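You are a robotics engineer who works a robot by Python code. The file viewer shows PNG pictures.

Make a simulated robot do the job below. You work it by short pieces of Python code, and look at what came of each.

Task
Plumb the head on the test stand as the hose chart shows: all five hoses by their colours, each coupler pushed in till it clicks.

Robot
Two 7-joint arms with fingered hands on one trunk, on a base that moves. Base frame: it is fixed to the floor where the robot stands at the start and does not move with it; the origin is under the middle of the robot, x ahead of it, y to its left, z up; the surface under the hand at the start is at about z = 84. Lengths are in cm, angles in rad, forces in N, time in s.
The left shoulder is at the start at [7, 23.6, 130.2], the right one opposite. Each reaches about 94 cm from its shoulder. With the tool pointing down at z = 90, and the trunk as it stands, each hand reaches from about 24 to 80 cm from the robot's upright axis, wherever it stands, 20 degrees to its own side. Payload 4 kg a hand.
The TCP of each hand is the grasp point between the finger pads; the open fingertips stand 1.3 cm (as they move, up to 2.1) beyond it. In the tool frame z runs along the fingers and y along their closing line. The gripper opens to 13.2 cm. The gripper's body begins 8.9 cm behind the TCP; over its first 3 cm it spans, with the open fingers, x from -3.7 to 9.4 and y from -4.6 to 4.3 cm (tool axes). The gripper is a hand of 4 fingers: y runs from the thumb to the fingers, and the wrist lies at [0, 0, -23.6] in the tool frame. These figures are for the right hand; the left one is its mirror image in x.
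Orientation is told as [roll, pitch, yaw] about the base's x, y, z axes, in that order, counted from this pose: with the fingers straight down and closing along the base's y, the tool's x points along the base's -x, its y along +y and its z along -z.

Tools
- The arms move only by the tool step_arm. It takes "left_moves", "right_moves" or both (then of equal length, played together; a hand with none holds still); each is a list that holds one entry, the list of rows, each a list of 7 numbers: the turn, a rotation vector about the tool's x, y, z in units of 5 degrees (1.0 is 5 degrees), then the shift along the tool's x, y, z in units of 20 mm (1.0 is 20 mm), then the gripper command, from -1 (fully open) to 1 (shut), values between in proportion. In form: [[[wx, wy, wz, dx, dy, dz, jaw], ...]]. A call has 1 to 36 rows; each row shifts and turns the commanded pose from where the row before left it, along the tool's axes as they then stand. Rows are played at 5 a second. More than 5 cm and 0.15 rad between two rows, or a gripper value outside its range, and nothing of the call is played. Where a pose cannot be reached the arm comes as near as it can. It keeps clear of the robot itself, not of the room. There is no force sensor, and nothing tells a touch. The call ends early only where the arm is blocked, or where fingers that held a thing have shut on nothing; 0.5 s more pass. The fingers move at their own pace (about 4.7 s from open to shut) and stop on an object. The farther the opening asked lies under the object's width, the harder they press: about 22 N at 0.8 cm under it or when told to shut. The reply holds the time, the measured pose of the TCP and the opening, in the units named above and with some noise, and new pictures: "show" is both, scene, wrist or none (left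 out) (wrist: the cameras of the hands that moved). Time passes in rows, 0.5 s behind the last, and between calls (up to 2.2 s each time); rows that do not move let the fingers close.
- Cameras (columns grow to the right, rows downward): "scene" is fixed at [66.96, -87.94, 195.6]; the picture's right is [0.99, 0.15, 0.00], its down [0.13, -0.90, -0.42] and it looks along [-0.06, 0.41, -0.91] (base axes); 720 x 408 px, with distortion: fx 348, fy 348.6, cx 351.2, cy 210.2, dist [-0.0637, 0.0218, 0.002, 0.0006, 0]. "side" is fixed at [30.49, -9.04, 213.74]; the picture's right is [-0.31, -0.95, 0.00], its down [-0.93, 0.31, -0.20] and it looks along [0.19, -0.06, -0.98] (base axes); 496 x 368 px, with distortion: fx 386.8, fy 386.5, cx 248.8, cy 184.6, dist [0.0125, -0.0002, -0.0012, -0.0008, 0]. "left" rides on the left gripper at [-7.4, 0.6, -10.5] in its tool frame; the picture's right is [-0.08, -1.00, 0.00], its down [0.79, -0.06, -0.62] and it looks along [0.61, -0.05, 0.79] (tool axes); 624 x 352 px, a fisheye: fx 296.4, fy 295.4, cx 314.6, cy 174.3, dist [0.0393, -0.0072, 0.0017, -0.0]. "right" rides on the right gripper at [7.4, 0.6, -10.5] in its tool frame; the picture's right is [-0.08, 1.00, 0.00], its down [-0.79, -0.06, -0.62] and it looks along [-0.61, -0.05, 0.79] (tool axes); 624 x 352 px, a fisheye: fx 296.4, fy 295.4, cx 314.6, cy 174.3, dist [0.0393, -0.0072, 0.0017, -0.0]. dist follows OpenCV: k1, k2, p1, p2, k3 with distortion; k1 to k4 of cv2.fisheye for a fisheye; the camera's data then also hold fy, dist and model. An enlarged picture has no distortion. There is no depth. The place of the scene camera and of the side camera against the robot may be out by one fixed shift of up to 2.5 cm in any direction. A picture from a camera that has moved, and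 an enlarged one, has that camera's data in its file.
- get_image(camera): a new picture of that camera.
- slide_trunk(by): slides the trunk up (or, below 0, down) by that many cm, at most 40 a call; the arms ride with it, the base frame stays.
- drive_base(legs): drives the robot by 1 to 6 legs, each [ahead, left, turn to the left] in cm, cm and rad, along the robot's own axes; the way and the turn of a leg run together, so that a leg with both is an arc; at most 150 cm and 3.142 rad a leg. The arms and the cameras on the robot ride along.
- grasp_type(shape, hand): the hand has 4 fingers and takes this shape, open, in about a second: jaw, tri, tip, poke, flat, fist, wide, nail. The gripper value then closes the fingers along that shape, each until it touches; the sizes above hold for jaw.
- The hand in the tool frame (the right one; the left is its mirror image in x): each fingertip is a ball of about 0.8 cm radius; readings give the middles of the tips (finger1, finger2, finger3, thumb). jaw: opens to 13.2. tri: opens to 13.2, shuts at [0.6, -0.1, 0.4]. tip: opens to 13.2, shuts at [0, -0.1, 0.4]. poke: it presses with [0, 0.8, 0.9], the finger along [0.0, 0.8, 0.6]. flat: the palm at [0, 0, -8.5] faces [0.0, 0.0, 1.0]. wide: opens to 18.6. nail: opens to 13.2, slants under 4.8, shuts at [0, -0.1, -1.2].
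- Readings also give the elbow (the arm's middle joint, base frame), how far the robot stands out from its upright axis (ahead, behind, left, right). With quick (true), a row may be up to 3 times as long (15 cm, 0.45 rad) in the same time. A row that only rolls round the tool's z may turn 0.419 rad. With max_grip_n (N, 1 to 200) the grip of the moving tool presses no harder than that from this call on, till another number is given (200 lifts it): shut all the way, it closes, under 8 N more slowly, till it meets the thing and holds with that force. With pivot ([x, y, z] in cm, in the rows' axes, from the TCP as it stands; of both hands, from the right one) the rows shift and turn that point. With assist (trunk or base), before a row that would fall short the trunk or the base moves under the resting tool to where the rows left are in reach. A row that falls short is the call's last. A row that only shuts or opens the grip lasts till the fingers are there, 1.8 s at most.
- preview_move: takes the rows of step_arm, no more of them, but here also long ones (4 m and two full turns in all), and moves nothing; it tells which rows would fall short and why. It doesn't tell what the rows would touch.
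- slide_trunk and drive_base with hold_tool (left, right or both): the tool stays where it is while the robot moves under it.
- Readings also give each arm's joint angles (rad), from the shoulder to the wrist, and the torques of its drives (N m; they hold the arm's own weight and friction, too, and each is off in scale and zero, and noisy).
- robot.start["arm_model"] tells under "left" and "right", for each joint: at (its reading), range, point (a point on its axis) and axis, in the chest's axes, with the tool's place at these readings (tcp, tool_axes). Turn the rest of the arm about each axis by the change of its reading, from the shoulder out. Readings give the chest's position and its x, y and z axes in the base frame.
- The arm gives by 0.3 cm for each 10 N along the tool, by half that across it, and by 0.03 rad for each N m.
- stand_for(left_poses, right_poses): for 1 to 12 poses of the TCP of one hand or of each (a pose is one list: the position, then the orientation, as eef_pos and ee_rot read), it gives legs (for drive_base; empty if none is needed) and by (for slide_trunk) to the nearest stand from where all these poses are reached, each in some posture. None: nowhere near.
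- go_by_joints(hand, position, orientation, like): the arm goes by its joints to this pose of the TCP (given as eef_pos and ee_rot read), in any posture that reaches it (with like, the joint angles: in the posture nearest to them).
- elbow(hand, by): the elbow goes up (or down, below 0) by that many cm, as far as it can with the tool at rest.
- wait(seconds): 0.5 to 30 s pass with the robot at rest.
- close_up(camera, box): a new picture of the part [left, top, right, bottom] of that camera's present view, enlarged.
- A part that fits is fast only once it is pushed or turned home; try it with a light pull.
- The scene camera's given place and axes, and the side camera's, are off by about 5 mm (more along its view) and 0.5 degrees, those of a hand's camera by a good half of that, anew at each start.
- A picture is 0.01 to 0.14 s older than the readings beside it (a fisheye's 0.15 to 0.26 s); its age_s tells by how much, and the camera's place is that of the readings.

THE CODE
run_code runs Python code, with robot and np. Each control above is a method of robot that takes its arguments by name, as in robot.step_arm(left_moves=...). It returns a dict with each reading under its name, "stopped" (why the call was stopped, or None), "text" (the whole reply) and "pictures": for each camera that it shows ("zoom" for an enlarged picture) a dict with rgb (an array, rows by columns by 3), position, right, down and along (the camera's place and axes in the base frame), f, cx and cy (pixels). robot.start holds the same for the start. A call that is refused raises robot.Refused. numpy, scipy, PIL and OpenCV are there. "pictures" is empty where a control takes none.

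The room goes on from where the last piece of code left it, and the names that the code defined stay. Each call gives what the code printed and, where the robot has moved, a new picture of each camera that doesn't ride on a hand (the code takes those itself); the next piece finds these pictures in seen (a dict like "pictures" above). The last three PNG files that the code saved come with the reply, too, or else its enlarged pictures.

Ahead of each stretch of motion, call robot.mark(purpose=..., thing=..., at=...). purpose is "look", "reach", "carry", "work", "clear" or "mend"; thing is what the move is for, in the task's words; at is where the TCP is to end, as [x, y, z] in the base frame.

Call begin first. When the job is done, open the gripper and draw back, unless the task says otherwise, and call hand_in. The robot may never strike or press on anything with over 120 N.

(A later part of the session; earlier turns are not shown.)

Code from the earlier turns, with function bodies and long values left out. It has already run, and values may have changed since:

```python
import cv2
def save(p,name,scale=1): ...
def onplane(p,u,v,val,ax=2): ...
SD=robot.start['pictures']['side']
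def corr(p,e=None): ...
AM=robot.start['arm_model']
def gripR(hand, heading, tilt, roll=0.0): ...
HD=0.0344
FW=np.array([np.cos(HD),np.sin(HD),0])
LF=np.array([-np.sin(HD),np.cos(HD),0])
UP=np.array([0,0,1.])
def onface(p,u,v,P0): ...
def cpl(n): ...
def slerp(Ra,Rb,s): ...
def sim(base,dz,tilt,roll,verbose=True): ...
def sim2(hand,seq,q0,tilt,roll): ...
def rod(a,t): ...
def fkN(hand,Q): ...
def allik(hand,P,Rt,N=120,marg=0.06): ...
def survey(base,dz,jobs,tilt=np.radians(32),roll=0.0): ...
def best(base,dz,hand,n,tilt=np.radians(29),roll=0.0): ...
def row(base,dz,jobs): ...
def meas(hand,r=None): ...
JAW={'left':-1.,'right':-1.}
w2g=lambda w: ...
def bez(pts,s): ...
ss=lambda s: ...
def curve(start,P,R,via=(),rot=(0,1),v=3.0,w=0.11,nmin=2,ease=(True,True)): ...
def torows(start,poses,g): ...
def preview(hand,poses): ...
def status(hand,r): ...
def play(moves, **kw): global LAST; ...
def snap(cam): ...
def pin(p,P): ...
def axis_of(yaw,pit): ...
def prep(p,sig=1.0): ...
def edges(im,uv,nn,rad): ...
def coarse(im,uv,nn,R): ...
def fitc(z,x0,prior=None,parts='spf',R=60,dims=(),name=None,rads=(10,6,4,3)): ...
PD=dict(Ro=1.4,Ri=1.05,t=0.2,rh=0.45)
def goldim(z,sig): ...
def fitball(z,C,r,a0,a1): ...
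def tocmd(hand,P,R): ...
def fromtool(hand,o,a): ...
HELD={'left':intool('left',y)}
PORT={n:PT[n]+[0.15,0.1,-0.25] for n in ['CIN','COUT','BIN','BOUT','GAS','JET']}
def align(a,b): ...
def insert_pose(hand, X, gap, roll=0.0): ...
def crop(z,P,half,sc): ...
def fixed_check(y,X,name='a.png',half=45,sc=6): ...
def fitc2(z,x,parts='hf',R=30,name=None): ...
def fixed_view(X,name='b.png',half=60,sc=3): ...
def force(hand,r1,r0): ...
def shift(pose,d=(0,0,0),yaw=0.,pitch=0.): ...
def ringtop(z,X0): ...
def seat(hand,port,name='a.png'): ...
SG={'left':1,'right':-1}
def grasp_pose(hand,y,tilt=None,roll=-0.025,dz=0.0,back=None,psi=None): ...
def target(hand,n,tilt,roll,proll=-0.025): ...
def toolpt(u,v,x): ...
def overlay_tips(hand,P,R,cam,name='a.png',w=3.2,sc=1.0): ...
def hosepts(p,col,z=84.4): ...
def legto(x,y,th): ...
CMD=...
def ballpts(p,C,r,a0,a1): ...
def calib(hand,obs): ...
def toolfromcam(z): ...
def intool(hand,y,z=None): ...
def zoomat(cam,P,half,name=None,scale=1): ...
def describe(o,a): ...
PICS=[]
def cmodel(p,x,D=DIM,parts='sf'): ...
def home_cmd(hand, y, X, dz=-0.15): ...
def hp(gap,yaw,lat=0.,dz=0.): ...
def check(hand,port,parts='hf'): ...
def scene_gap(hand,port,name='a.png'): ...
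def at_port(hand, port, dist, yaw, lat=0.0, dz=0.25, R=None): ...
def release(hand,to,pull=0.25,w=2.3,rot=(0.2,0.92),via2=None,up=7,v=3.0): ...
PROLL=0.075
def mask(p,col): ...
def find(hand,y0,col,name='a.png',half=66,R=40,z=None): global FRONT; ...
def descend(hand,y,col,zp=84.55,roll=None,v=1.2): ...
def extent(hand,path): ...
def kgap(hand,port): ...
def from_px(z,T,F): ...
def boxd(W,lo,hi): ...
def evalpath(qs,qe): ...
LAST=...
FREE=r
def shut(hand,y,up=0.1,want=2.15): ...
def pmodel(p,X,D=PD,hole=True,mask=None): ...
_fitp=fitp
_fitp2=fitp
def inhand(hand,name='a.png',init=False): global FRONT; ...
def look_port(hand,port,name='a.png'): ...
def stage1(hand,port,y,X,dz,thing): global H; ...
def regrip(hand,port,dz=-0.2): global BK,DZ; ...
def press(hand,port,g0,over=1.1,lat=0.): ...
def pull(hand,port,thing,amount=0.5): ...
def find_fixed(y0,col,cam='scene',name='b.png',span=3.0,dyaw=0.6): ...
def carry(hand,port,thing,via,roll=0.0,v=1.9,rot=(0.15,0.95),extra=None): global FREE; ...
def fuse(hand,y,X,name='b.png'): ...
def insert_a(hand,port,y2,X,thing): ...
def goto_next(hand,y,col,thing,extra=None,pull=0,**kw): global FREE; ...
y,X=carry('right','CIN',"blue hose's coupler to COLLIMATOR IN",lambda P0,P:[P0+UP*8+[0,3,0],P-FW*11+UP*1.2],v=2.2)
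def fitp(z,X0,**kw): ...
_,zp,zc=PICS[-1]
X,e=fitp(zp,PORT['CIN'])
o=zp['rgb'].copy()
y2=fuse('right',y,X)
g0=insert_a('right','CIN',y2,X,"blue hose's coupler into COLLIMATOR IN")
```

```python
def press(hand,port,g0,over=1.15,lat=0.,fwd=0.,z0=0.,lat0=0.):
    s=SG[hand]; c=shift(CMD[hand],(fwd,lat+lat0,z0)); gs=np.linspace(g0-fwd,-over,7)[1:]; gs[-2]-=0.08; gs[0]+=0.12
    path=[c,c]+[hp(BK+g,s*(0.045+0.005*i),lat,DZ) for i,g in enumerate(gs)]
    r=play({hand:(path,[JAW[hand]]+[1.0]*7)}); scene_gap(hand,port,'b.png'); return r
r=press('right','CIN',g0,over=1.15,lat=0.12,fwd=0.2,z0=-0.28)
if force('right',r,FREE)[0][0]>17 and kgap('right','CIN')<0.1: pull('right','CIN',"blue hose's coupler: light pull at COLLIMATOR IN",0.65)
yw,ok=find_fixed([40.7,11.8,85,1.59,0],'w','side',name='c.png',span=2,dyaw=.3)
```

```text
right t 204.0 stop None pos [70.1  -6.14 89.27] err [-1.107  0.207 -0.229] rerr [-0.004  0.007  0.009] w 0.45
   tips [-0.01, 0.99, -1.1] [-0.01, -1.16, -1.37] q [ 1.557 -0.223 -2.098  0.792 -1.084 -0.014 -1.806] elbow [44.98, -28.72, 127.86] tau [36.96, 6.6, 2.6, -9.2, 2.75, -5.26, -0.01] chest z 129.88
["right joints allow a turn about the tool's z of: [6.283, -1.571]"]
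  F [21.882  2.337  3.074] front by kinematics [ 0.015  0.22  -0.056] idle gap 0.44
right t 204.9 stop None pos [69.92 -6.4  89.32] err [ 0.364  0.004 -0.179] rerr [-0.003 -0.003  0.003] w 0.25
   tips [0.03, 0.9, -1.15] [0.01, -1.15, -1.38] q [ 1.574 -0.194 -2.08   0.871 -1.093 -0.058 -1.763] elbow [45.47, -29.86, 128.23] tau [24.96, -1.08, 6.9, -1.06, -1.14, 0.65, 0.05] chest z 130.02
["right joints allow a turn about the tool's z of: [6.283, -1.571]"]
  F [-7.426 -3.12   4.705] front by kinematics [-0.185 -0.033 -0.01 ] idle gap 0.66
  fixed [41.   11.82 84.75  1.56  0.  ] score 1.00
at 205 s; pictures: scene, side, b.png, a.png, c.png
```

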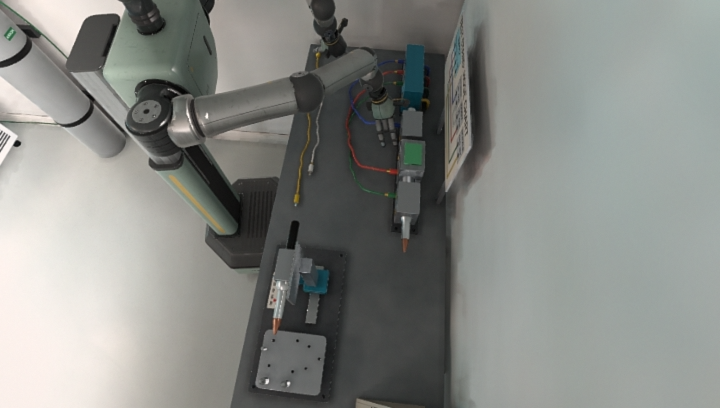

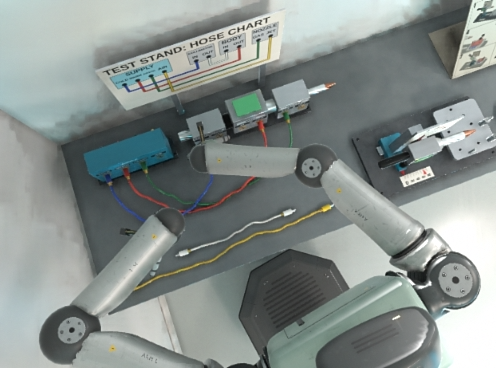

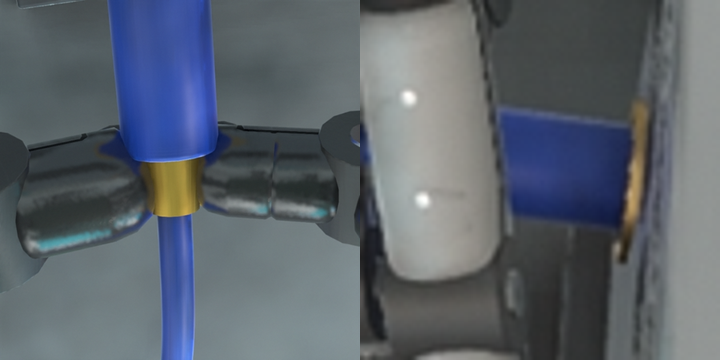

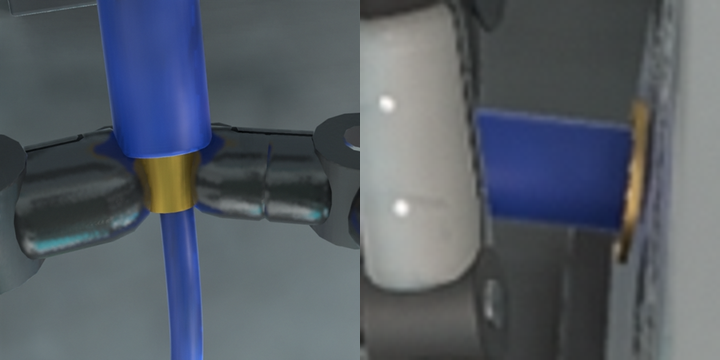

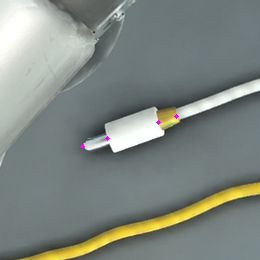

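```python
yw2,ok=find_fixed([42.3,-26.8,85,-1.5,0],'w','side',name='c.png',span=2,dyaw=.4)
ch=np.array(LAST['chest position']); A=np.array(LAST['chest axes']).T
def margin(hand,P,R):
    rg=np.array(AM[hand]['range']); Q,pts=allik(hand,A.T@(P-ch),A.T@R,N=90,marg=0.02); k=(Q[:,0]>1)&(Q[:,2]<-1.3)&(Q[:,1]<1.5)&(abs(Q[:,5])<1.3)
    if not k.any(): return -1
    return round(float(np.minimum(Q[k]-rg[:,0],rg[:,1]-Q[k]).min(1).max()),2)
for hdg in (100,115,130):
    print(hdg,[margin('left',*grasp_pose('left',np.array([41.5,2,84.7,np.radians(hdg),0]),tilt=np.radians(t),psi=0,roll=rl)) for t,rl in ((24,.075),(15,.05))],
      [margin('right',*grasp_pose('right',np.array([41.5,-26,84.7,-np.radians(hdg),0]),tilt=np.radians(t),psi=0,roll=rl)) for t,rl in ((24,.075),(15,.05))])
PL,RL=grasp_pose('left',yw,psi=0,roll=PROLL,back=2.15); PR,RR=grasp_pose('right',yw2,psi=0,roll=PROLL,back=2.15)
print(margin('left',PL,RL),margin('right',PR,RR))
def preview2(pl,pr):
    n=max(len(pl),len(pr)); pl=pl+[pl[-1]]*(n-len(pl)); pr=pr+[pr[-1]]*(n-len(pr))
    return robot.preview_move(left_moves=[torows(CMD['left'],pl,JAW['left'])],right_moves=[torows(CMD['right'],pr,JAW['right'])])['text']
pr,g=release('right',(PR+UP*2.6,RR),pull=0,up=8); pl=curve(CMD['left'],PL+UP*2.6,RL,via=[PL+UP*7],v=1.0)
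print(preview2(pl+[(PL-UP*.3,RL)],pr+[(PR-UP*.3,RR)]))
for hand,n in (('left','COUT'),('left','AIR'),('right','BIN')):
    print(n,[margin(hand,PORT[n]-FW*2+gripR(hand,HD,0.38,rl)[:,2]*1.24,gripR(hand,HD+SG[hand]*.1,0.38,rl)) for rl in (0,.15,.25)])
print('yL',margin('left',*grasp_pose('left',np.array([34.6,33,84.7,1.64,0]),psi=0,roll=PROLL)),margin('left',*grasp_pose('left',np.array([34.6,33,84.7,1.64,0]),psi=0,roll=0.03)))
```

```text
fixed [ 42.76 -27.1   84.75  -1.57   0.  ] score 1.00
100 [0.23, 0.29] [0.28, 0.27]
115 [0.24, 0.29] [0.28, 0.3]
130 [0.24, 0.32] [0.33, 0.37]
0.21 0.27
every row is in reach
left fingertips at the last pose, as now bent (base frame): [[30.7, 11.7, 86.3], [38.9, 9.6, 84.6], [30.5, 7.5, 84.5], [43.0, 9.5, 84.5]]
right fingertips at the last pose, as now bent (base frame): [[34.7, -27.7, 84.6], [41.7, -25.1, 84.4], [34.7, -23.6, 82.6], [43.8, -25.0, 84.4]]
COUT [0.39, 0.26, 0.15]
AIR [0.54, 0.49, 0.42]
BIN [0.45, 0.34, 0.29]
yL 0.22 0.23
at 205 s; pictures: scene, side, c.png
```

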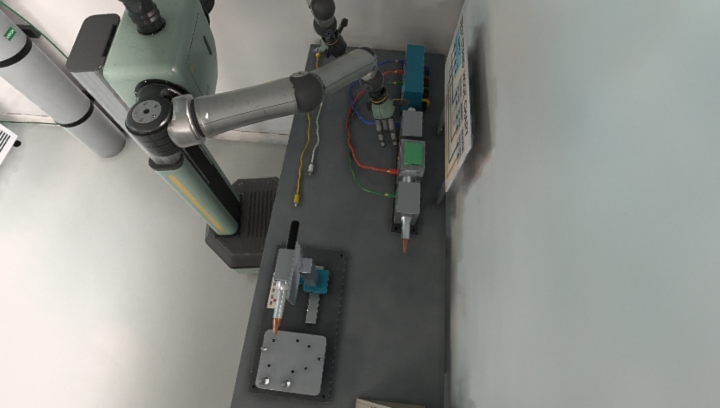

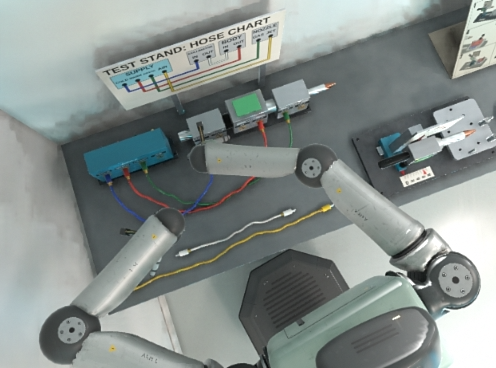

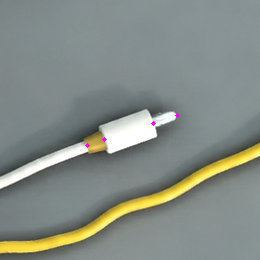

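```python
y,ok=goto_next('right',yw2,'w',"white hose's coupler",up=9)
fixed_view(PORT['CIN'],half=70,sc=2)
```

```text
every row is in reach 21 (array([ 31.495, -30.605,  84.788]), array([ 75.408,   0.671, 105.576]))
right t 209.9 stop None pos [ 42.5  -25.51  86.24] err [-0.054 -0.055  0.011] rerr [-0.    -0.002 -0.001] w 2.3
   tips [0.01, 1.97, -1.11] [0.01, -2.16, -1.3] q [ 1.71  -0.038 -2.227  1.768 -1.264  0.23   0.33 ] elbow [47.48, -35.12, 133.0] tau [20.3, 1.07, 7.02, -0.11, -0.8, 0.18, -0.07] chest z 129.86
["right joints allow a turn about the tool's z of: [2.618, -3.491]"]
  find [ 42.607 -27.088  84.768  -1.549  -0.007] score 0.92 fit 0.24 0.06 OK
right t 211.6 stop None pos [ 42.51 -25.63  83.97] err [ 0.1   -0.061  0.381] rerr [-0.004 -0.009 -0.001] w 2.42
   tips [0.01, 1.97, -1.11] [-0.07, -1.95, -1.4] q [ 1.66  -0.061 -2.262  1.724 -1.246  0.19   0.305] elbow [47.32, -34.29, 130.71] tau [16.64, -0.94, 7.3, 0.37, 1.09, 0.2, -0.16] chest z 129.88
["right joints allow a turn about the tool's z of: [2.793, -3.316]"]
  F [-2.63   2.328 -8.733]
  find [ 42.631 -27.041  84.856  -1.553  -0.026] score 1.00 fit 0.36 0.24 OK
  pinch from front 1.99 above axis 0.24 aside 0.05 tilt 25.7 yaw -0.1
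at 212 s; pictures: scene, side, a.png, b.png
```

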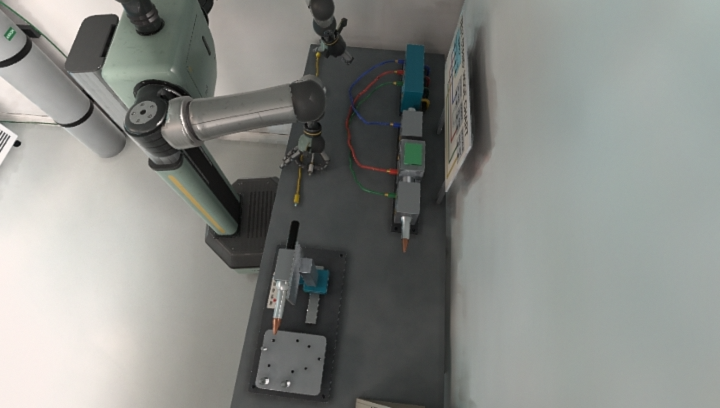

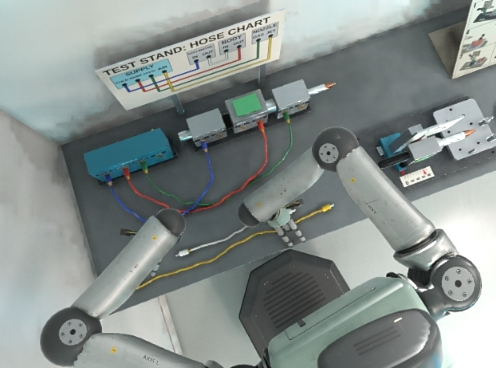

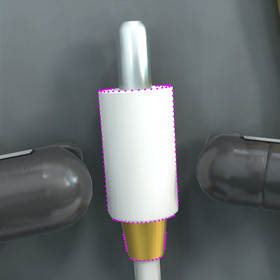

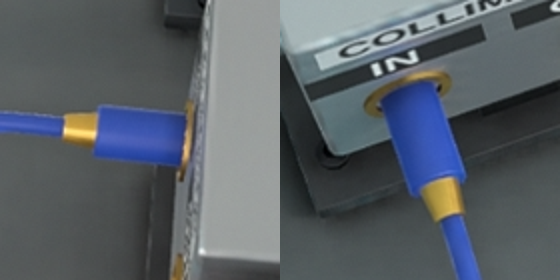

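```python
shut('right',y)
PORT['BIN']=PORT['BOUT']+6*LF+[0.03,-0.03,-0.04]
y,X=carry('right','BIN',"white hose's coupler to BODY IN",lambda P0,P:[P0+UP*9+[1,2,0],P-FW*7+UP*4+LF*0.5],roll=0.25,v=2.2,rot=(0.12,0.85))
if y is not None: y2=fuse('right',y,X); describe(*intool('right',y2,PICS[-1][2]))
```

```text
right t 213.5 stop None pos [ 42.39 -25.37  83.88] err [-0.017  0.039  0.191] rerr [-0.001  0.004  0.001] w 1.05
   tips [-0.04, 1.06, -1.13] [0.01, -1.5, -1.35] q [ 1.658 -0.063 -2.26   1.717 -1.244  0.201  0.297] elbow [47.76, -34.28, 130.83] tau [19.21, 0.8, 5.8, -0.62, -0.46, -0.1, -0.04] chest z 129.9
["right joints allow a turn about the tool's z of: [2.793, -3.316]"]
  pinch from front 2.14 above axis 0.16 aside 0.16 tilt 25.3 yaw -0.5
  fit 0.27 0.11 dz -0.01
22 (array([ 31.376, -31.877,  82.792]), array([ 73.634, -12.913, 104.281]))
every row is in reach
right t 218.2 stop None pos [ 68.46 -20.7   89.79] err [-0.07  -0.042  0.022] rerr [ 0.001 -0.004 -0.003] w 1.06
   tips [0.06, 1.16, -1.09] [0.01, -1.5, -1.35] q [ 1.7    0.033 -2.201  1.332 -1.18  -0.183 -1.71 ] elbow [48.15, -37.63, 132.8] tau [25.38, 0.58, 6.66, -1.79, -0.43, -0.59, -0.01] chest z 129.8
["right joints allow a turn about the tool's z of: [4.887, -1.396]"]
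  pinch from front 2.17 above axis 0.33 aside 0.17 tilt 22.1 yaw -0.2
  fit 0.25 0.18 dz -0.01
  port [ 73.536 -19.984  90.561] moved [ 0.089  0.11  -0.008] fit 0.18 tip-port [-2.033  0.114  0.261] yaw 1.1 pitch 1.9
  fused: off [-8.135 -0.923] w [ 0.024 -0.013  0.168] res 0.26 front [-3.261  0.088  0.217] tip [-1.862  0.111  0.248] yaw 0.9 pitch 1.2
  pinch from front 2.35 above axis 0.31 aside 0.17 tilt 22.7 yaw -0.2
at 218 s; pictures: scene, side, a.png, b.png
```

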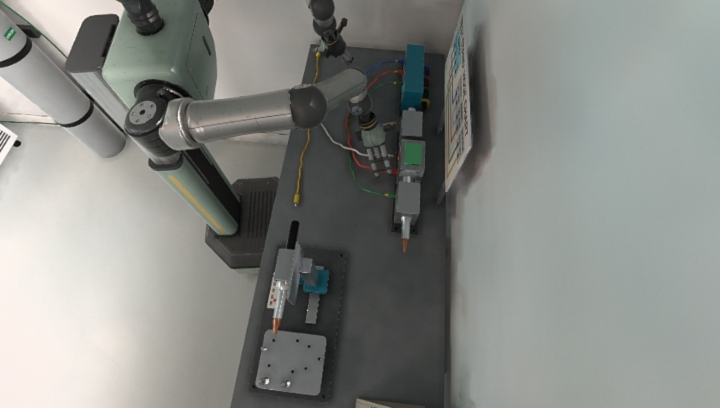

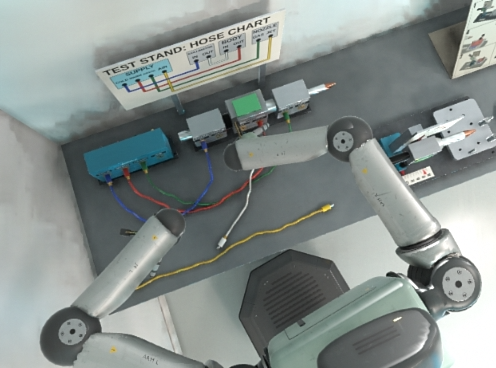

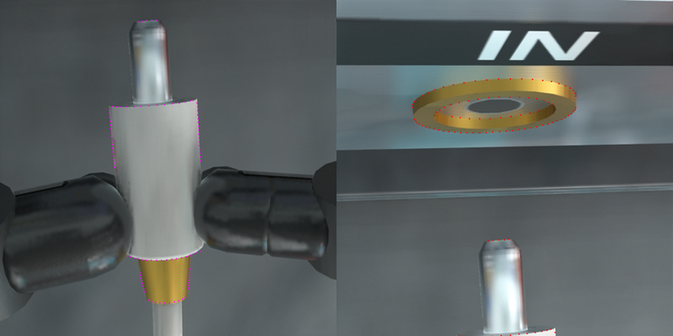

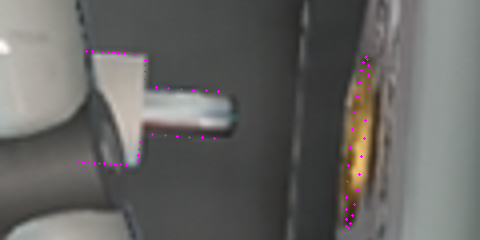

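```python
def unlag(y,y2,X):
    d=((y2[:3]-y[:3])@FW)*FW; return np.r_[y2[:3]-d,y2[3:]],X-0.8*d
y3,X3=unlag(y,y2,X)
g0=insert_a('right','BIN',y3,X3,"white hose's coupler into BODY IN")
```

```text
right t 220.3 stop None pos [ 71.11 -20.41  89.57] err [-0.206  0.164  0.012] rerr [0.002 0.002 0.004] w 1.02
   tips [-0.05, 1.14, -1.12] [0.01, -1.5, -1.35] q [ 1.649 -0.04  -2.206  1.087 -1.211 -0.072 -1.747] elbow [47.69, -35.17, 130.58] tau [28.1, 2.0, 4.84, -3.34, -0.81, -1.46, 0.05] chest z 129.79
["right joints allow a turn about the tool's z of: [4.887, -1.396]"]
  F [ 3.435 -1.954  1.429] front by kinematics [-0.567 -0.012  0.119] idle gap 0.03
  slip 0.02
right t 223.0 stop None pos [ 69.99 -20.62  89.38] err [0.037 0.069 0.022] rerr [ 0.003  0.002 -0.002] w 1.94
   tips [0.03, 1.77, -1.14] [0.0, -1.9, -1.2] q [ 1.67   0.002 -2.201  1.199 -1.19  -0.115 -1.747] elbow [48.08, -36.45, 131.48] tau [25.76, -0.34, 6.61, -2.4, -0.53, -0.42, -0.07] chest z 129.79
["right joints allow a turn about the tool's z of: [4.887, -1.396]"]
  F [-0.833  0.016  1.017] front by kinematics [-0.492 -0.213 -0.071] idle gap 1.19
at 223 s; pictures: scene, side, b.png, a.png
```

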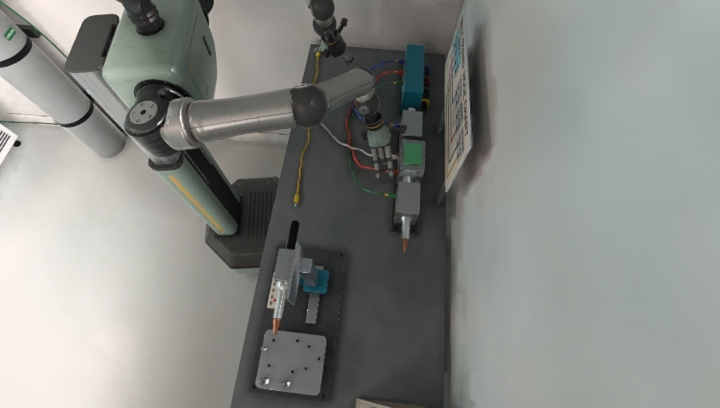

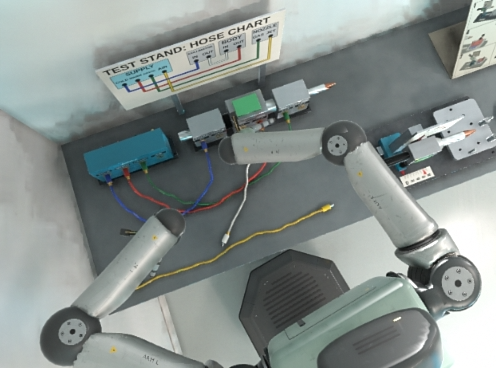

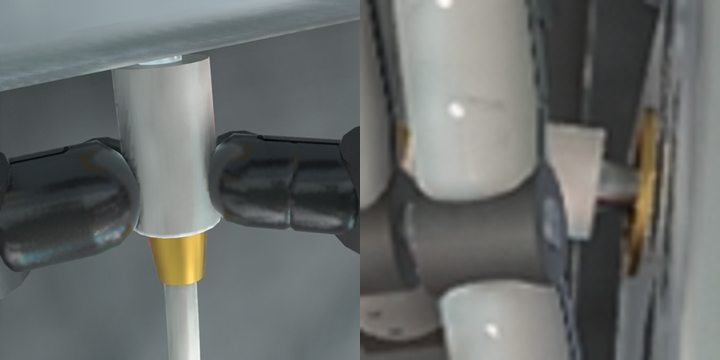

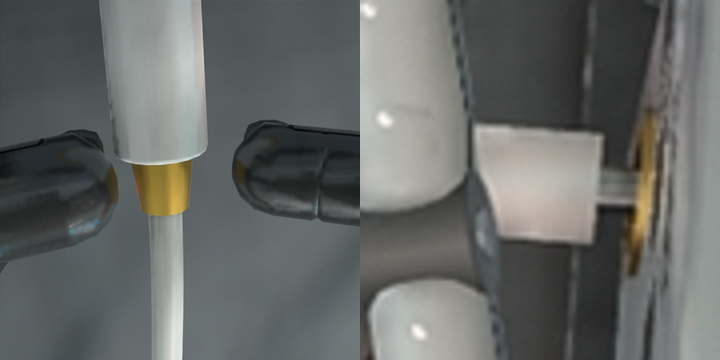

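```python
r=press('right','BIN',g0,over=1.15,lat=0.06,fwd=-0.18,z0=-0.15)
if force('right',r,FREE)[0][0]>17 and kgap('right','BIN')<0.1: pull('right','BIN',"white hose's coupler: light pull at BODY IN",0.62)
p_=onplane(corr(SD),224,243,85.3)
yw,ok=find_fixed([p_[0],p_[1],85,2.45,0],'w','side',name='c.png',span=2,dyaw=.5)
```

```text
right t 225.9 stop None pos [ 70.4  -20.61  89.16] err [-1.258 -0.026 -0.198] rerr [-0.004  0.008  0.008] w 0.53
   tips [-0.04, 0.79, -1.32] [0.05, -1.26, -1.38] q [ 1.648 -0.026 -2.211  1.119 -1.19  -0.086 -1.772] elbow [47.66, -35.08, 130.74] tau [37.38, 3.74, 4.86, -9.22, 2.45, -6.05, -0.08] chest z 129.85
["right joints allow a turn about the tool's z of: [5.061, -1.396]"]
  F [25.106  4.137  1.41 ] front by kinematics [-0.07  -0.201 -0.29 ] idle gap 0.70
right t 226.9 stop None pos [ 70.19 -20.58  89.41] err [0.338 0.066 0.052] rerr [-0.001 -0.004  0.001] w 0.28
   tips [0.02, 0.79, -1.25] [-0.03, -1.31, -1.29] q [ 1.663 -0.01  -2.199  1.178 -1.204 -0.117 -1.728] elbow [48.09, -35.73, 131.15] tau [22.99, -1.39, 7.43, -0.26, -1.4, 1.42, -0.07] chest z 129.95
["right joints allow a turn about the tool's z of: [4.887, -1.396]"]
  F [-9.583 -1.029  2.256] front by kinematics [-0.289 -0.164 -0.045] idle gap 1.00
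  fixed [40.438 -3.435 84.75   2.37   0.   ] score 0.98
at 227 s; pictures: scene, side, b.png, a.png, c.png
```

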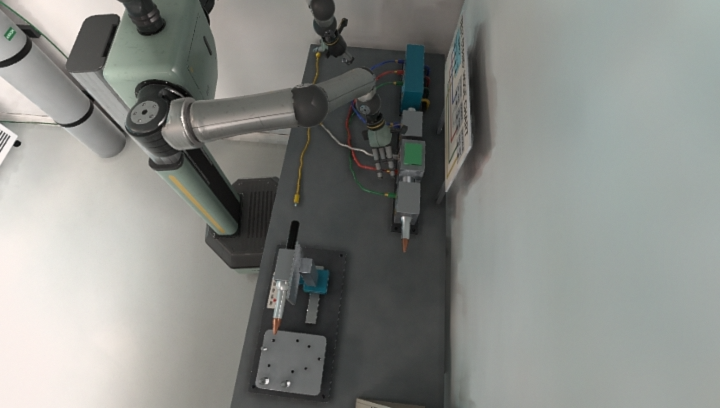

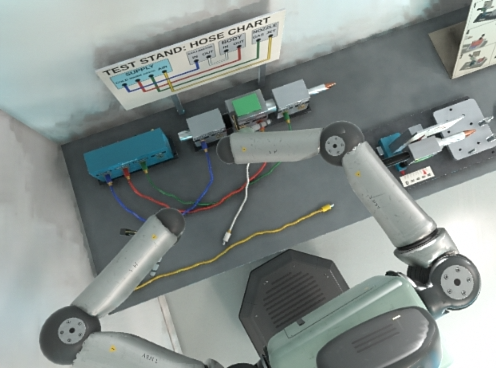

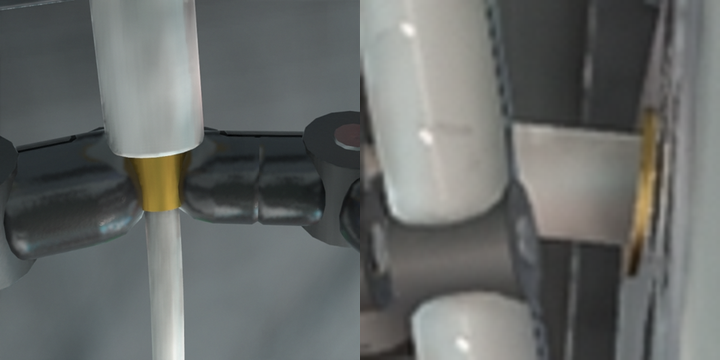

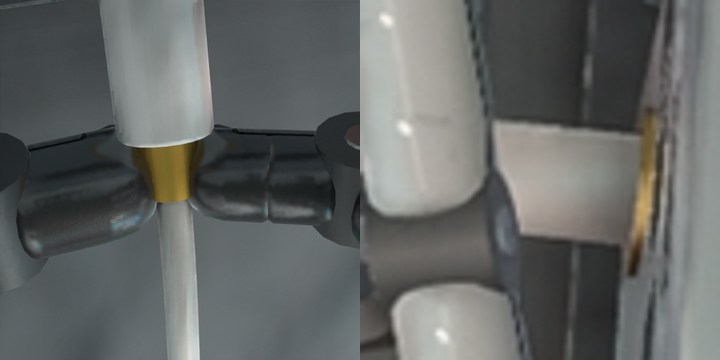

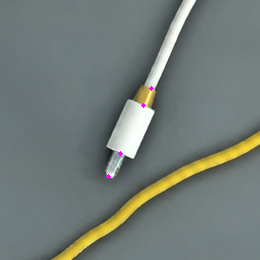

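```python
yy2,ok=find_fixed([40.2,-39.4,85,-1.49,0],'y','side',name='c.png',span=2,dyaw=.3)
PR,RR=grasp_pose('right',yy2,psi=0,roll=PROLL,back=2.15)
yw[:2]+=[-0.1,0.25]; PL,RL=grasp_pose('left',yw,psi=0,roll=PROLL,back=2.15); print(margin('left',PL,RL))
pr,g=release('right',(PR+[1.5,0,7.5],RR),pull=0,up=9,via2=PR+[6,2,12]); pr.append(pr[-1]); g.append(g[-1])
pl=curve(CMD['left'],PL+UP*2.6,RL,via=[PL+UP*10],v=2.6,w=0.125); pl=[CMD['left']]*(len(pr)-len(pl)-1)+pl+[pl[-1]]
pv=preview2(pl+[(PL-UP*.3,RL)],pr); print(pv.split('\n')[0],len(pr),len(pl),extent('right',pr))
if pv.startswith('every'):
    robot.mark(purpose="reach",thing="white hose's other coupler",at=PL.tolist())
    r=play({'left':(pl,None),'right':(pr,g)}); FREE=r
    y,ok=find('left',yw,'w')
    if ok and r['stopped'] is None: y,ok=descend('left',y,'w',zp=84.65)
    fixed_view(PORT['BIN']-LF*3,half=90,sc=2)
```

```text
fixed [ 40.42 -39.62  84.75  -1.46   0.  ] score 1.00
0.19
left hand would fall short: row 13, 14 (row 13: the arm would meet the other arm; short by 1.5 cm and 0.07 rad; another posture of the arm reaches the last pose; with assist the robot looks for a place from which the rows are in reach) 21 21 (array([ 30.26 , -43.246,  89.355]), array([ 75.617, -12.747, 107.579]))
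at 227 s; pictures: scene, side, c.png
```

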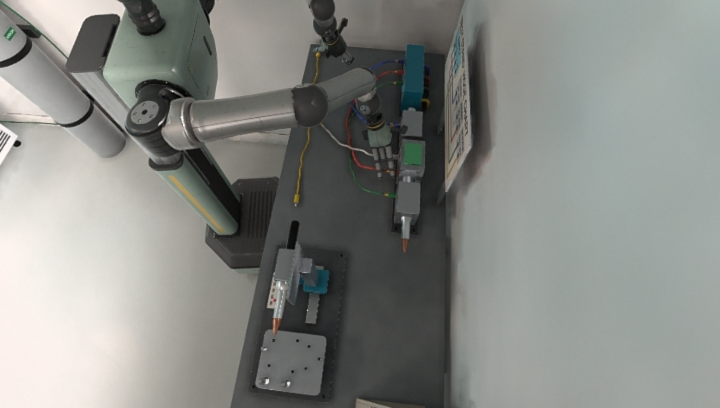

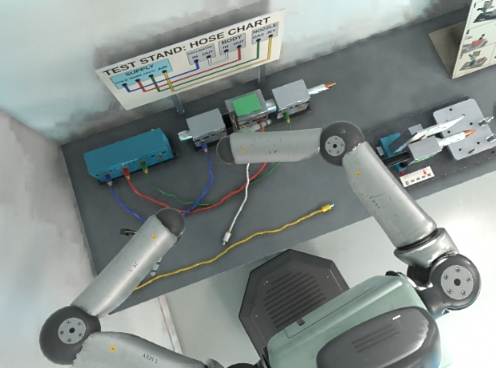

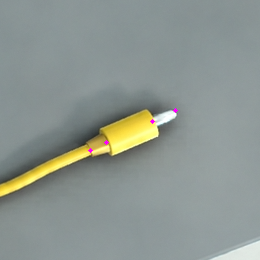

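```python
import inspect
pl=curve(CMD['left'],PL+UP*2.6,RL,via=[PL+UP*10],v=2.6,w=0.125); pl.append(pl[-1])
print(len(pl),len(pr),extent('left',pl),extent('right',pr))
go=None
for k in (3,6,9,12,15):
    pl2=[CMD['left']]*k+pl
    if len(pl2)>36: break
    pv=preview2(pl2,pr); print(k,pv[:300])
    if pv.startswith('every'): go=k; break
print(go)
```

```text
16 21 (array([ 31.256, -14.21 ,  84.788]), array([ 52.639,  22.525, 108.956])) (array([ 30.26 , -43.246,  89.355]), array([ 75.617, -12.747, 107.579]))
3 left hand would fall short: row 11, 12, 13 (row 11: the arm would meet the other arm; short by 2.1 cm and 0.087 rad; another posture of the arm reaches the last pose; with assist the robot looks for a place from which the rows are in reach)
left fingertips at the last pose, as now bent (base frame):
6 left hand would fall short: row 15 (row 15: the arm would meet the other arm; short by 1.7 cm and 0.087 rad; another posture of the arm reaches the last pose; with assist the robot looks for a place from which the rows are in reach)
left fingertips at the last pose, as now bent (base frame): [[33.2,
9 every row is in reach
left fingertips at the last pose, as now bent (base frame): [[33.2, -10.7, 89.2], [40.4, -6.3, 87.6], [36.1, -13.8, 87.5], [43.3, -3.4, 87.4]]
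right fingertips at the last pose, as now bent (base frame): [[33.2, -41.0, 92.7], [40.7, -37.6, 92.3], [33.0, -36.9, 90.6], [42.8, -37
9
at 227 s; pictures: scene, side
```

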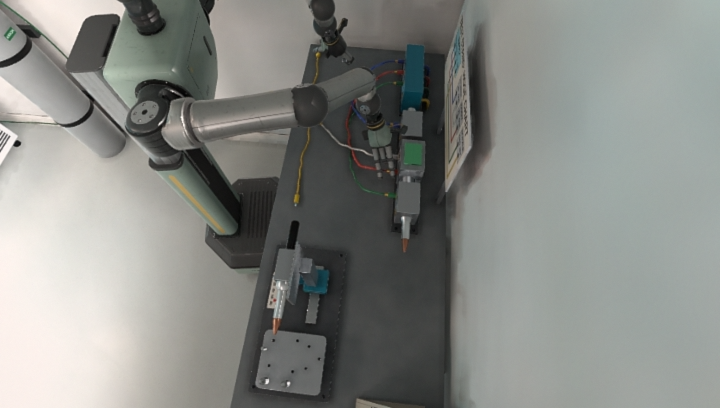

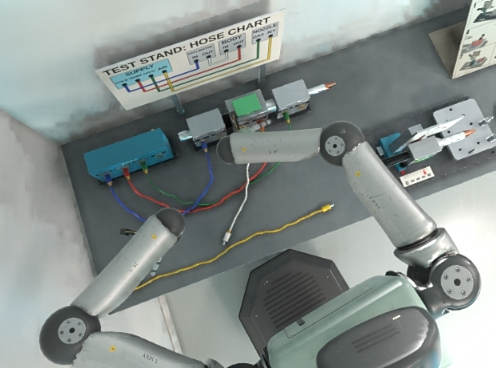

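```python
pl2=[CMD['left']]*10+pl
robot.mark(purpose="reach",thing="white hose's free coupler",at=PL.tolist())
r=play({'left':(pl2,None),'right':(pr,g)}); FREE=r; FREE_R=r
print(r['stopped'])
y,ok=find('left',yw,'w')
fixed_view(PORT['BIN'])
```

```text
left t 233.5 stop None pos [41.42 -4.6  86.57] err [ 0.045 -0.12   0.341] rerr [-0.001  0.006 -0.004] w 2.3
   tips [0.07, 1.95, -1.12] [0.0, -2.11, -1.26] q [ 1.669  0.096 -2.196  1.616 -1.29   0.339  0.452] elbow [39.37, 8.4, 131.75] tau [19.06, 0.01, 3.5, -1.28, -0.87, 0.01, -0.29] chest z 129.89
right t 233.5 stop None pos [ 41.45 -38.1   91.19] err [-0.085 -0.093  0.061] rerr [-0.004  0.     0.002] w 2.24
   tips [-0.08, 1.98, -1.14] [0.0, -2.04, -1.27] q [ 1.876  0.257 -2.3    2.189 -1.257  0.094  0.283] elbow [48.22, -45.45, 138.16] tau [18.47, -0.41, 6.06, 0.29, -0.89, 0.19, -0.01] chest z 129.89
["left joints allow a turn about the tool's z of: [3.665, -2.618]", "right joints allow a turn about the tool's z of: [2.618, -3.316]"]
None
  find [40.179 -3.254 84.689  2.403 -0.021] score 0.97 fit 0.17 0.14 OK
at 234 s; pictures: scene, side, a.png, b.png
```

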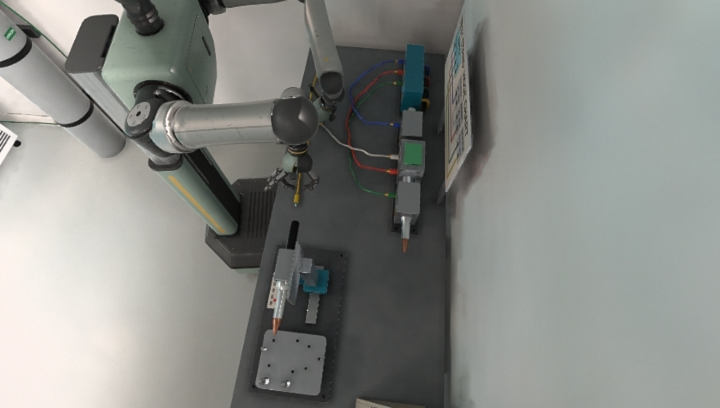

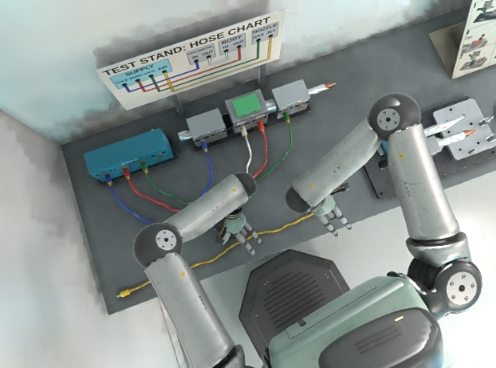

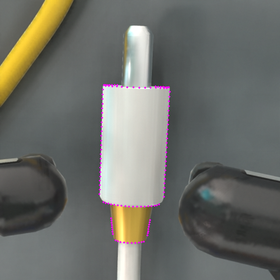

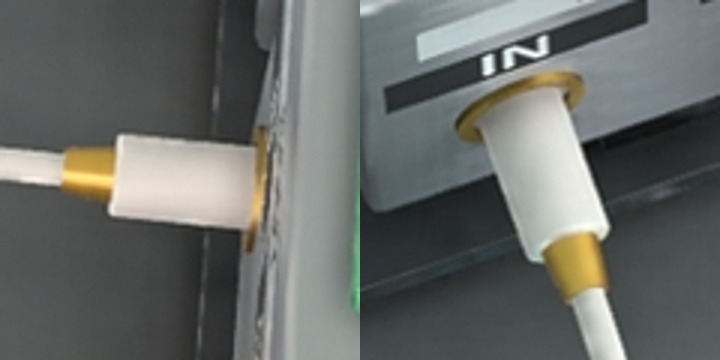

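```python
z=robot.get_image(camera='side')['pictures']['side']
z=zoomat('side',np.array([37,-10,84.5]),60); p=corr(z); M=mask(z,'y')
v,u=np.nonzero(M); idx=np.random.default_rng(0).choice(len(u),400)
d=np.array(p['along'])[None]+((u[idx]-p['cx'])/p['f'])[:,None]*np.array(p['right'])+((v[idx]-p['cy'])/p['f'])[:,None]*np.array(p['down'])
W=np.array(p['position'])+d*((85.0-p['position'][2])/d[:,2])[:,None]
W=W[np.argsort(W[:,1])]
print(np.round(W[::20,:2]+[0.3,-0.1],1).tolist())
save(z['rgb'],'a.png',0.8)
P,R=meas('left'); print([(P+R@np.array(t)).round(1).tolist() for t in LAST['left_fingertips']])
yl,okl=find_fixed([34.6,33,85,1.64,0],'y','side',name='b.png')
```

```text
[[39.6, -31.4], [39.2, -30.0], [39.5, -28.4], [38.6, -26.4], [38.7, -23.6], [38.7, -21.6], [38.4, -19.0], [39.3, -17.0], [38.9, -15.4], [39.0, -11.2], [38.4, -7.3], [38.3, -5.3], [37.8, -3.7], [37.3, -2.0], [36.7, 0.3], [35.7, 1.8], [36.0, 3.5], [35.8, 4.9], [36.4, 6.8], [35.8, 8.1]]
[[33.2, -10.7, 89.4], [40.5, -6.3, 87.7], [36.1, -13.8, 87.6], [43.3, -3.4, 87.5]]
  fixed [34.64 32.64 84.75  1.64  0.  ] score 1.00
at 234 s; pictures: a.png, b.png
```

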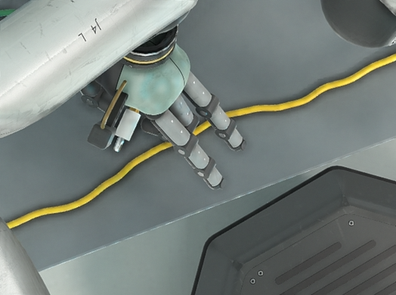

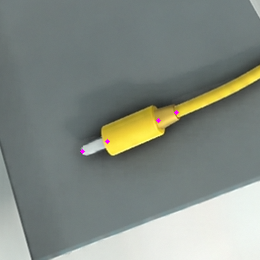

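```python
y,ok=descend('left',y,'w',zp=84.65)
if ok: y=shut('left',y)
```

```text
left t 235.2 stop None pos [41.28 -4.39 83.79] err [ 0.103 -0.035  0.601] rerr [ 0.005 -0.004 -0.003] w 2.37
   tips [0.07, 1.95, -1.12] [-0.1, -2.04, -1.4] q [ 1.627  0.082 -2.234  1.578 -1.246  0.314  0.483] elbow [39.28, 7.8, 129.98] tau [14.57, -0.85, 3.06, -0.78, 1.2, -0.31, -0.37] chest z 129.87
["left joints allow a turn about the tool's z of: [3.665, -2.618]"]
  F [ -0.502  -3.205 -12.224]
  find [40.184 -3.229 84.631  2.404 -0.03 ] score 0.93 fit 0.27 0.20 OK
  pinch from front 2.01 above axis 0.33 aside 0.11 tilt 25.6 yaw -0.3
left t 237.1 stop None pos [41.3  -4.64 83.77] err [ 0.018 -0.19   0.481] rerr [-0.008  0.002  0.002] w 1.13
   tips [0.03, 1.03, -1.15] [0.09, -1.64, -1.49] q [ 1.625  0.084 -2.231  1.571 -1.241  0.323  0.475] elbow [39.22, 7.95, 129.62] tau [15.52, -0.08, 2.02, -1.35, 0.12, -0.29, -0.3] chest z 129.85
["left joints allow a turn about the tool's z of: [3.665, -2.618]"]
  pinch from front 2.11 above axis 0.28 aside 0.13 tilt 25.5 yaw 0.5
  fit 0.19 0.09 dz -0.02
at 237 s; pictures: scene, side, a.png
```

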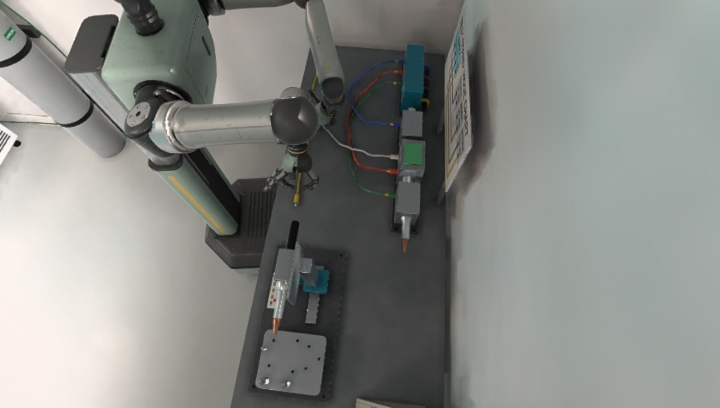

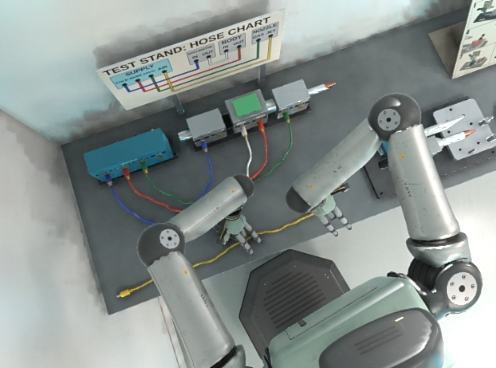

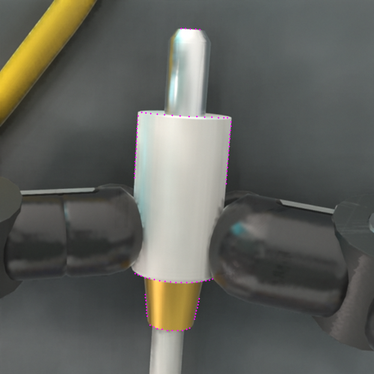

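```python
from scipy.optimize import minimize
S0=(PORT['BIN']-3.8*FW)[:2]; Lh=31.0; N=20
def elast(E,th0):
    f=lambda t:np.sum(np.diff(np.r_[np.pi+HD,t])**2)
    c=lambda t:S0+Lh/N*np.array([np.cos(t).sum(),np.sin(t).sum()])-E
    s=minimize(f,th0,constraints={'type':'eq','fun':c},method='SLSQP',options={'maxiter':300}); return s.x
P,R=insert_pose('left',PORT['COUT'],3.3,0.22); P0=CMD['left'][0]
viaw=lambda P0,P:[P0+UP*9+[2,0,0],P-FW*12+UP*3+LF*7,P-FW*4+UP*2.5]
path=curve(CMD['left'],P,R,via=viaw(P0,P),rot=(0.0,0.92),v=2.0,w=0.12)
th=np.linspace(3.0,2.4,N); o,a=HELD['left']
for Pp,Rp in path[::2]:
    A=Rp@a; E=Pp+Rp@o-3.8*A; th=elast(E[:2],th)
    print(E.round(1),'head %.2f free %.2f'%(np.arctan2(A[1],A[0]),th[-1]),'dist %.1f'%np.linalg.norm(E[:2]-S0),[ (Pp+Rp@np.array(LAST['left_fingertips'][i])).round(1).tolist() for i in (0,2)])
print(len(path),preview('left',path)[:200])
```

```text
[43.2 -5.8 84.7] head 2.42 free 2.35 dist 30.1 [[33.9, -9.8, 85.6], [36.5, -13.6, 84.4]]
[44.1 -5.9 86.9] head 2.36 free 2.17 dist 29.2 [[34.6, -9.4, 87.8], [37.0, -13.4, 86.6]]
[46.2 -6.5 89.4] head 2.14 free 1.85 dist 27.1 [[36.2, -7.9, 90.5], [37.7, -12.3, 89.2]]
[48.1 -7.2 90.7] head 1.91 free 1.62 dist 25.1 [[38.0, -6.2, 91.9], [38.5, -10.8, 90.6]]
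[49.8 -7.8 91.5] head 1.68 free 1.44 dist 23.4 [[40.2, -4.6, 92.9], [39.6, -9.1, 91.6]]
[51.4 -8.4 92. ] head 1.44 free 1.27 dist 21.7 [[42.9, -3.1, 93.6], [41.2, -7.3, 92.3]]
[52.9 -8.9 92.4] head 1.21 free 1.11 dist 20.1 [[45.9, -1.8, 94.2], [43.3, -5.5, 92.8]]
[54.5 -9.4 92.6] head 0.98 free 0.96 dist 18.5 [[49.4, -0.9, 94.5], [45.9, -3.9, 93.2]]
[56.2 -9.9 92.7] head 0.74 free 0.79 dist 16.9 [[53.2, -0.4, 94.8], [49.2, -2.5, 93.5]]
[ 58.1 -10.3  92.6] head 0.51 free 0.61 dist 15.1 [[57.4, -0.5, 94.9], [52.9, -1.5, 93.6]]
[ 60.3 -10.9  92.4] head 0.27 free 0.38 dist 13.1 [[62.0, -1.2, 94.7], [57.3, -1.2, 93.6]]
[ 63.4 -11.7  91.7] head 0.06 free 0.05 dist 10.4 [[67.1, -2.6, 94.1], [62.6, -1.6, 93.0]]
[ 65.6 -12.2  90.9] head 0.03 free -0.19 dist 8.9 [[69.6, -3.2, 93.2], [65.0, -2.0, 92.1]]
26 every row is in reach
left fingertips at the last pose, as now bent (base frame): [[70.0, -3.4, 93.2], [67.7, -11.2, 91.3], [65.5, -2.3, 92.1], [67.6, -13.9, 91.0]]
at 237 s; pictures: scene, side
```

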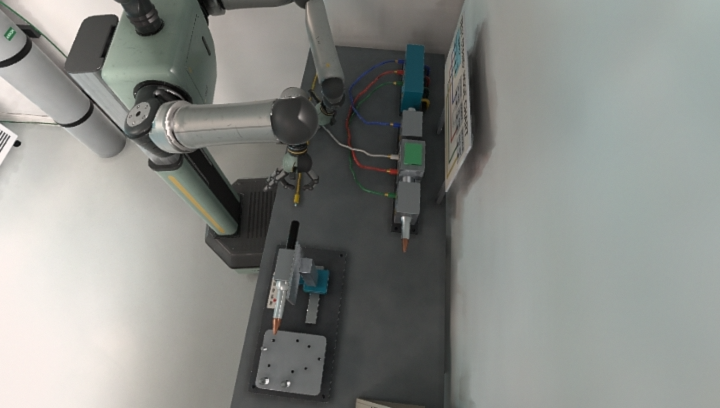

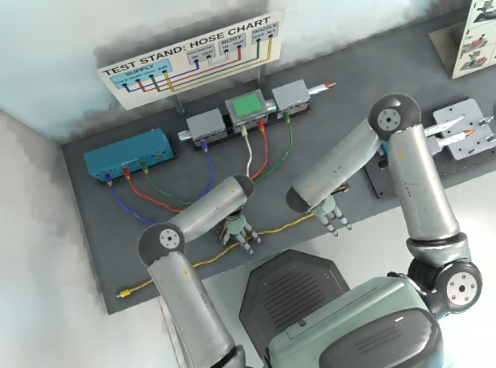

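```python
thing="white hose's coupler for COLLIMATOR OUT"
y,X=carry('left','COUT',thing,viaw,roll=0.22,v=2.0,rot=(0.0,0.92))
if y is not None:
    y2=fuse('left',y,X); y3,X3=unlag(y,y2,X); print(y3,X3)
```

```text
27 (array([ 32.859, -19.604,  82.295]), array([ 73.423,   0.973, 104.395]))
every row is in reach
left t 243.3 stop None pos [ 68.18 -12.1   90.11] err [-0.052 -0.26   0.206] rerr [-0.001  0.001  0.001] w 0.8
   tips [-0.05, 1.17, -1.0] [-0.03, -1.54, -1.28] q [ 1.649 -0.087 -2.122  1.203 -1.08  -0.206 -2.037] elbow [40.01, 1.57, 131.32] tau [20.94, 0.37, 3.25, -2.96, -0.13, -0.85, -0.26] chest z 130.13
["left joints allow a turn about the tool's z of: [1.222, -6.283]"]
  pinch from front 2.18 above axis 0.57 aside 0.06 tilt 21.2 yaw -0.9
  fit 0.21 0.13 dz -0.01
  port [ 73.06  -12.009  90.284] moved [-0.078 -0.04  -0.325] fit 0.20 tip-port [-1.856 -0.232  0.501] yaw -2.7 pitch 2.7
  fused: off [-3.484 -4.234] w [-0.011  0.021 -0.011] res 0.10 front [-3.265 -0.167  0.442] tip [-1.869 -0.234  0.522] yaw -2.8 pitch 3.3
[ 69.815 -12.288  90.726  -0.014   0.057] [ 73.07  -12.009  90.284]
at 244 s; pictures: scene, side, a.png, b.png
```

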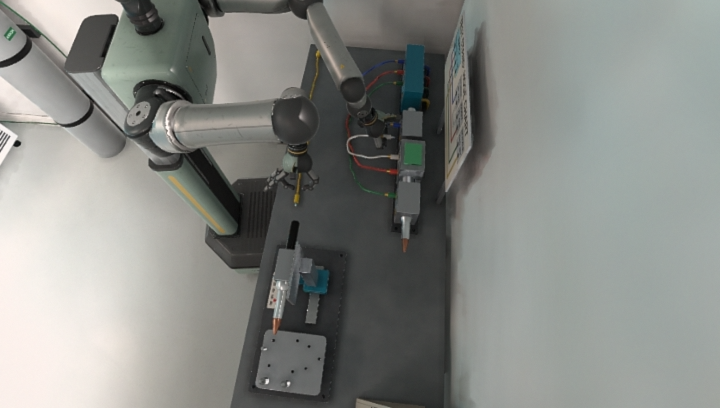

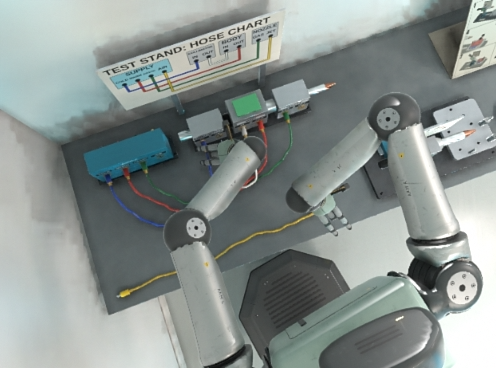

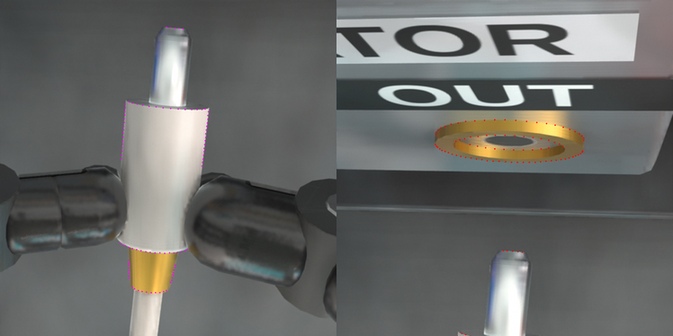

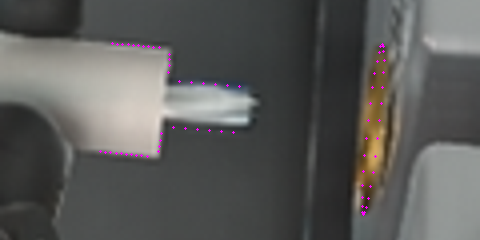

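```python
g0=insert_a('left','COUT',y3,X3,thing); print(g0)
```

```text
left t 245.6 stop None pos [ 70.75 -12.14  89.62] err [-0.216 -0.425  0.091] rerr [-0.007  0.002 -0.006] w 0.84
   tips [-0.05, 1.17, -1.0] [-0.03, -1.54, -1.28] q [ 1.56  -0.225 -2.082  0.813 -1.18  -0.082 -2.122] elbow [39.81, -3.25, 127.91] tau [23.52, 0.71, 1.61, -5.8, 0.64, -1.58, -0.26] chest z 129.91
["left joints allow a turn about the tool's z of: [1.222, -6.283]"]
  F [ 5.125  1.023 -0.392] front by kinematics [-0.552 -0.345  0.472] idle gap 0.06
  slip 0.04
left t 248.3 stop None pos [ 69.78 -12.06  89.51] err [ 0.173 -0.369  0.181] rerr [-0.002 -0.003 -0.002] w 1.91
   tips [0.01, 1.71, -1.07] [0.03, -1.89, -1.19] q [ 1.587 -0.159 -2.072  0.97  -1.157 -0.134 -2.108] elbow [39.97, -0.69, 128.73] tau [21.57, -0.73, 2.78, -3.58, -0.27, -0.61, -0.34] chest z 129.98
["left joints allow a turn about the tool's z of: [1.222, -6.283]"]
  F [-1.057 -0.125  0.969] front by kinematics [-0.318 -0.209  0.358] idle gap 1.23
0.5515807998478794
at 248 s; pictures: scene, side, b.png, a.png
```

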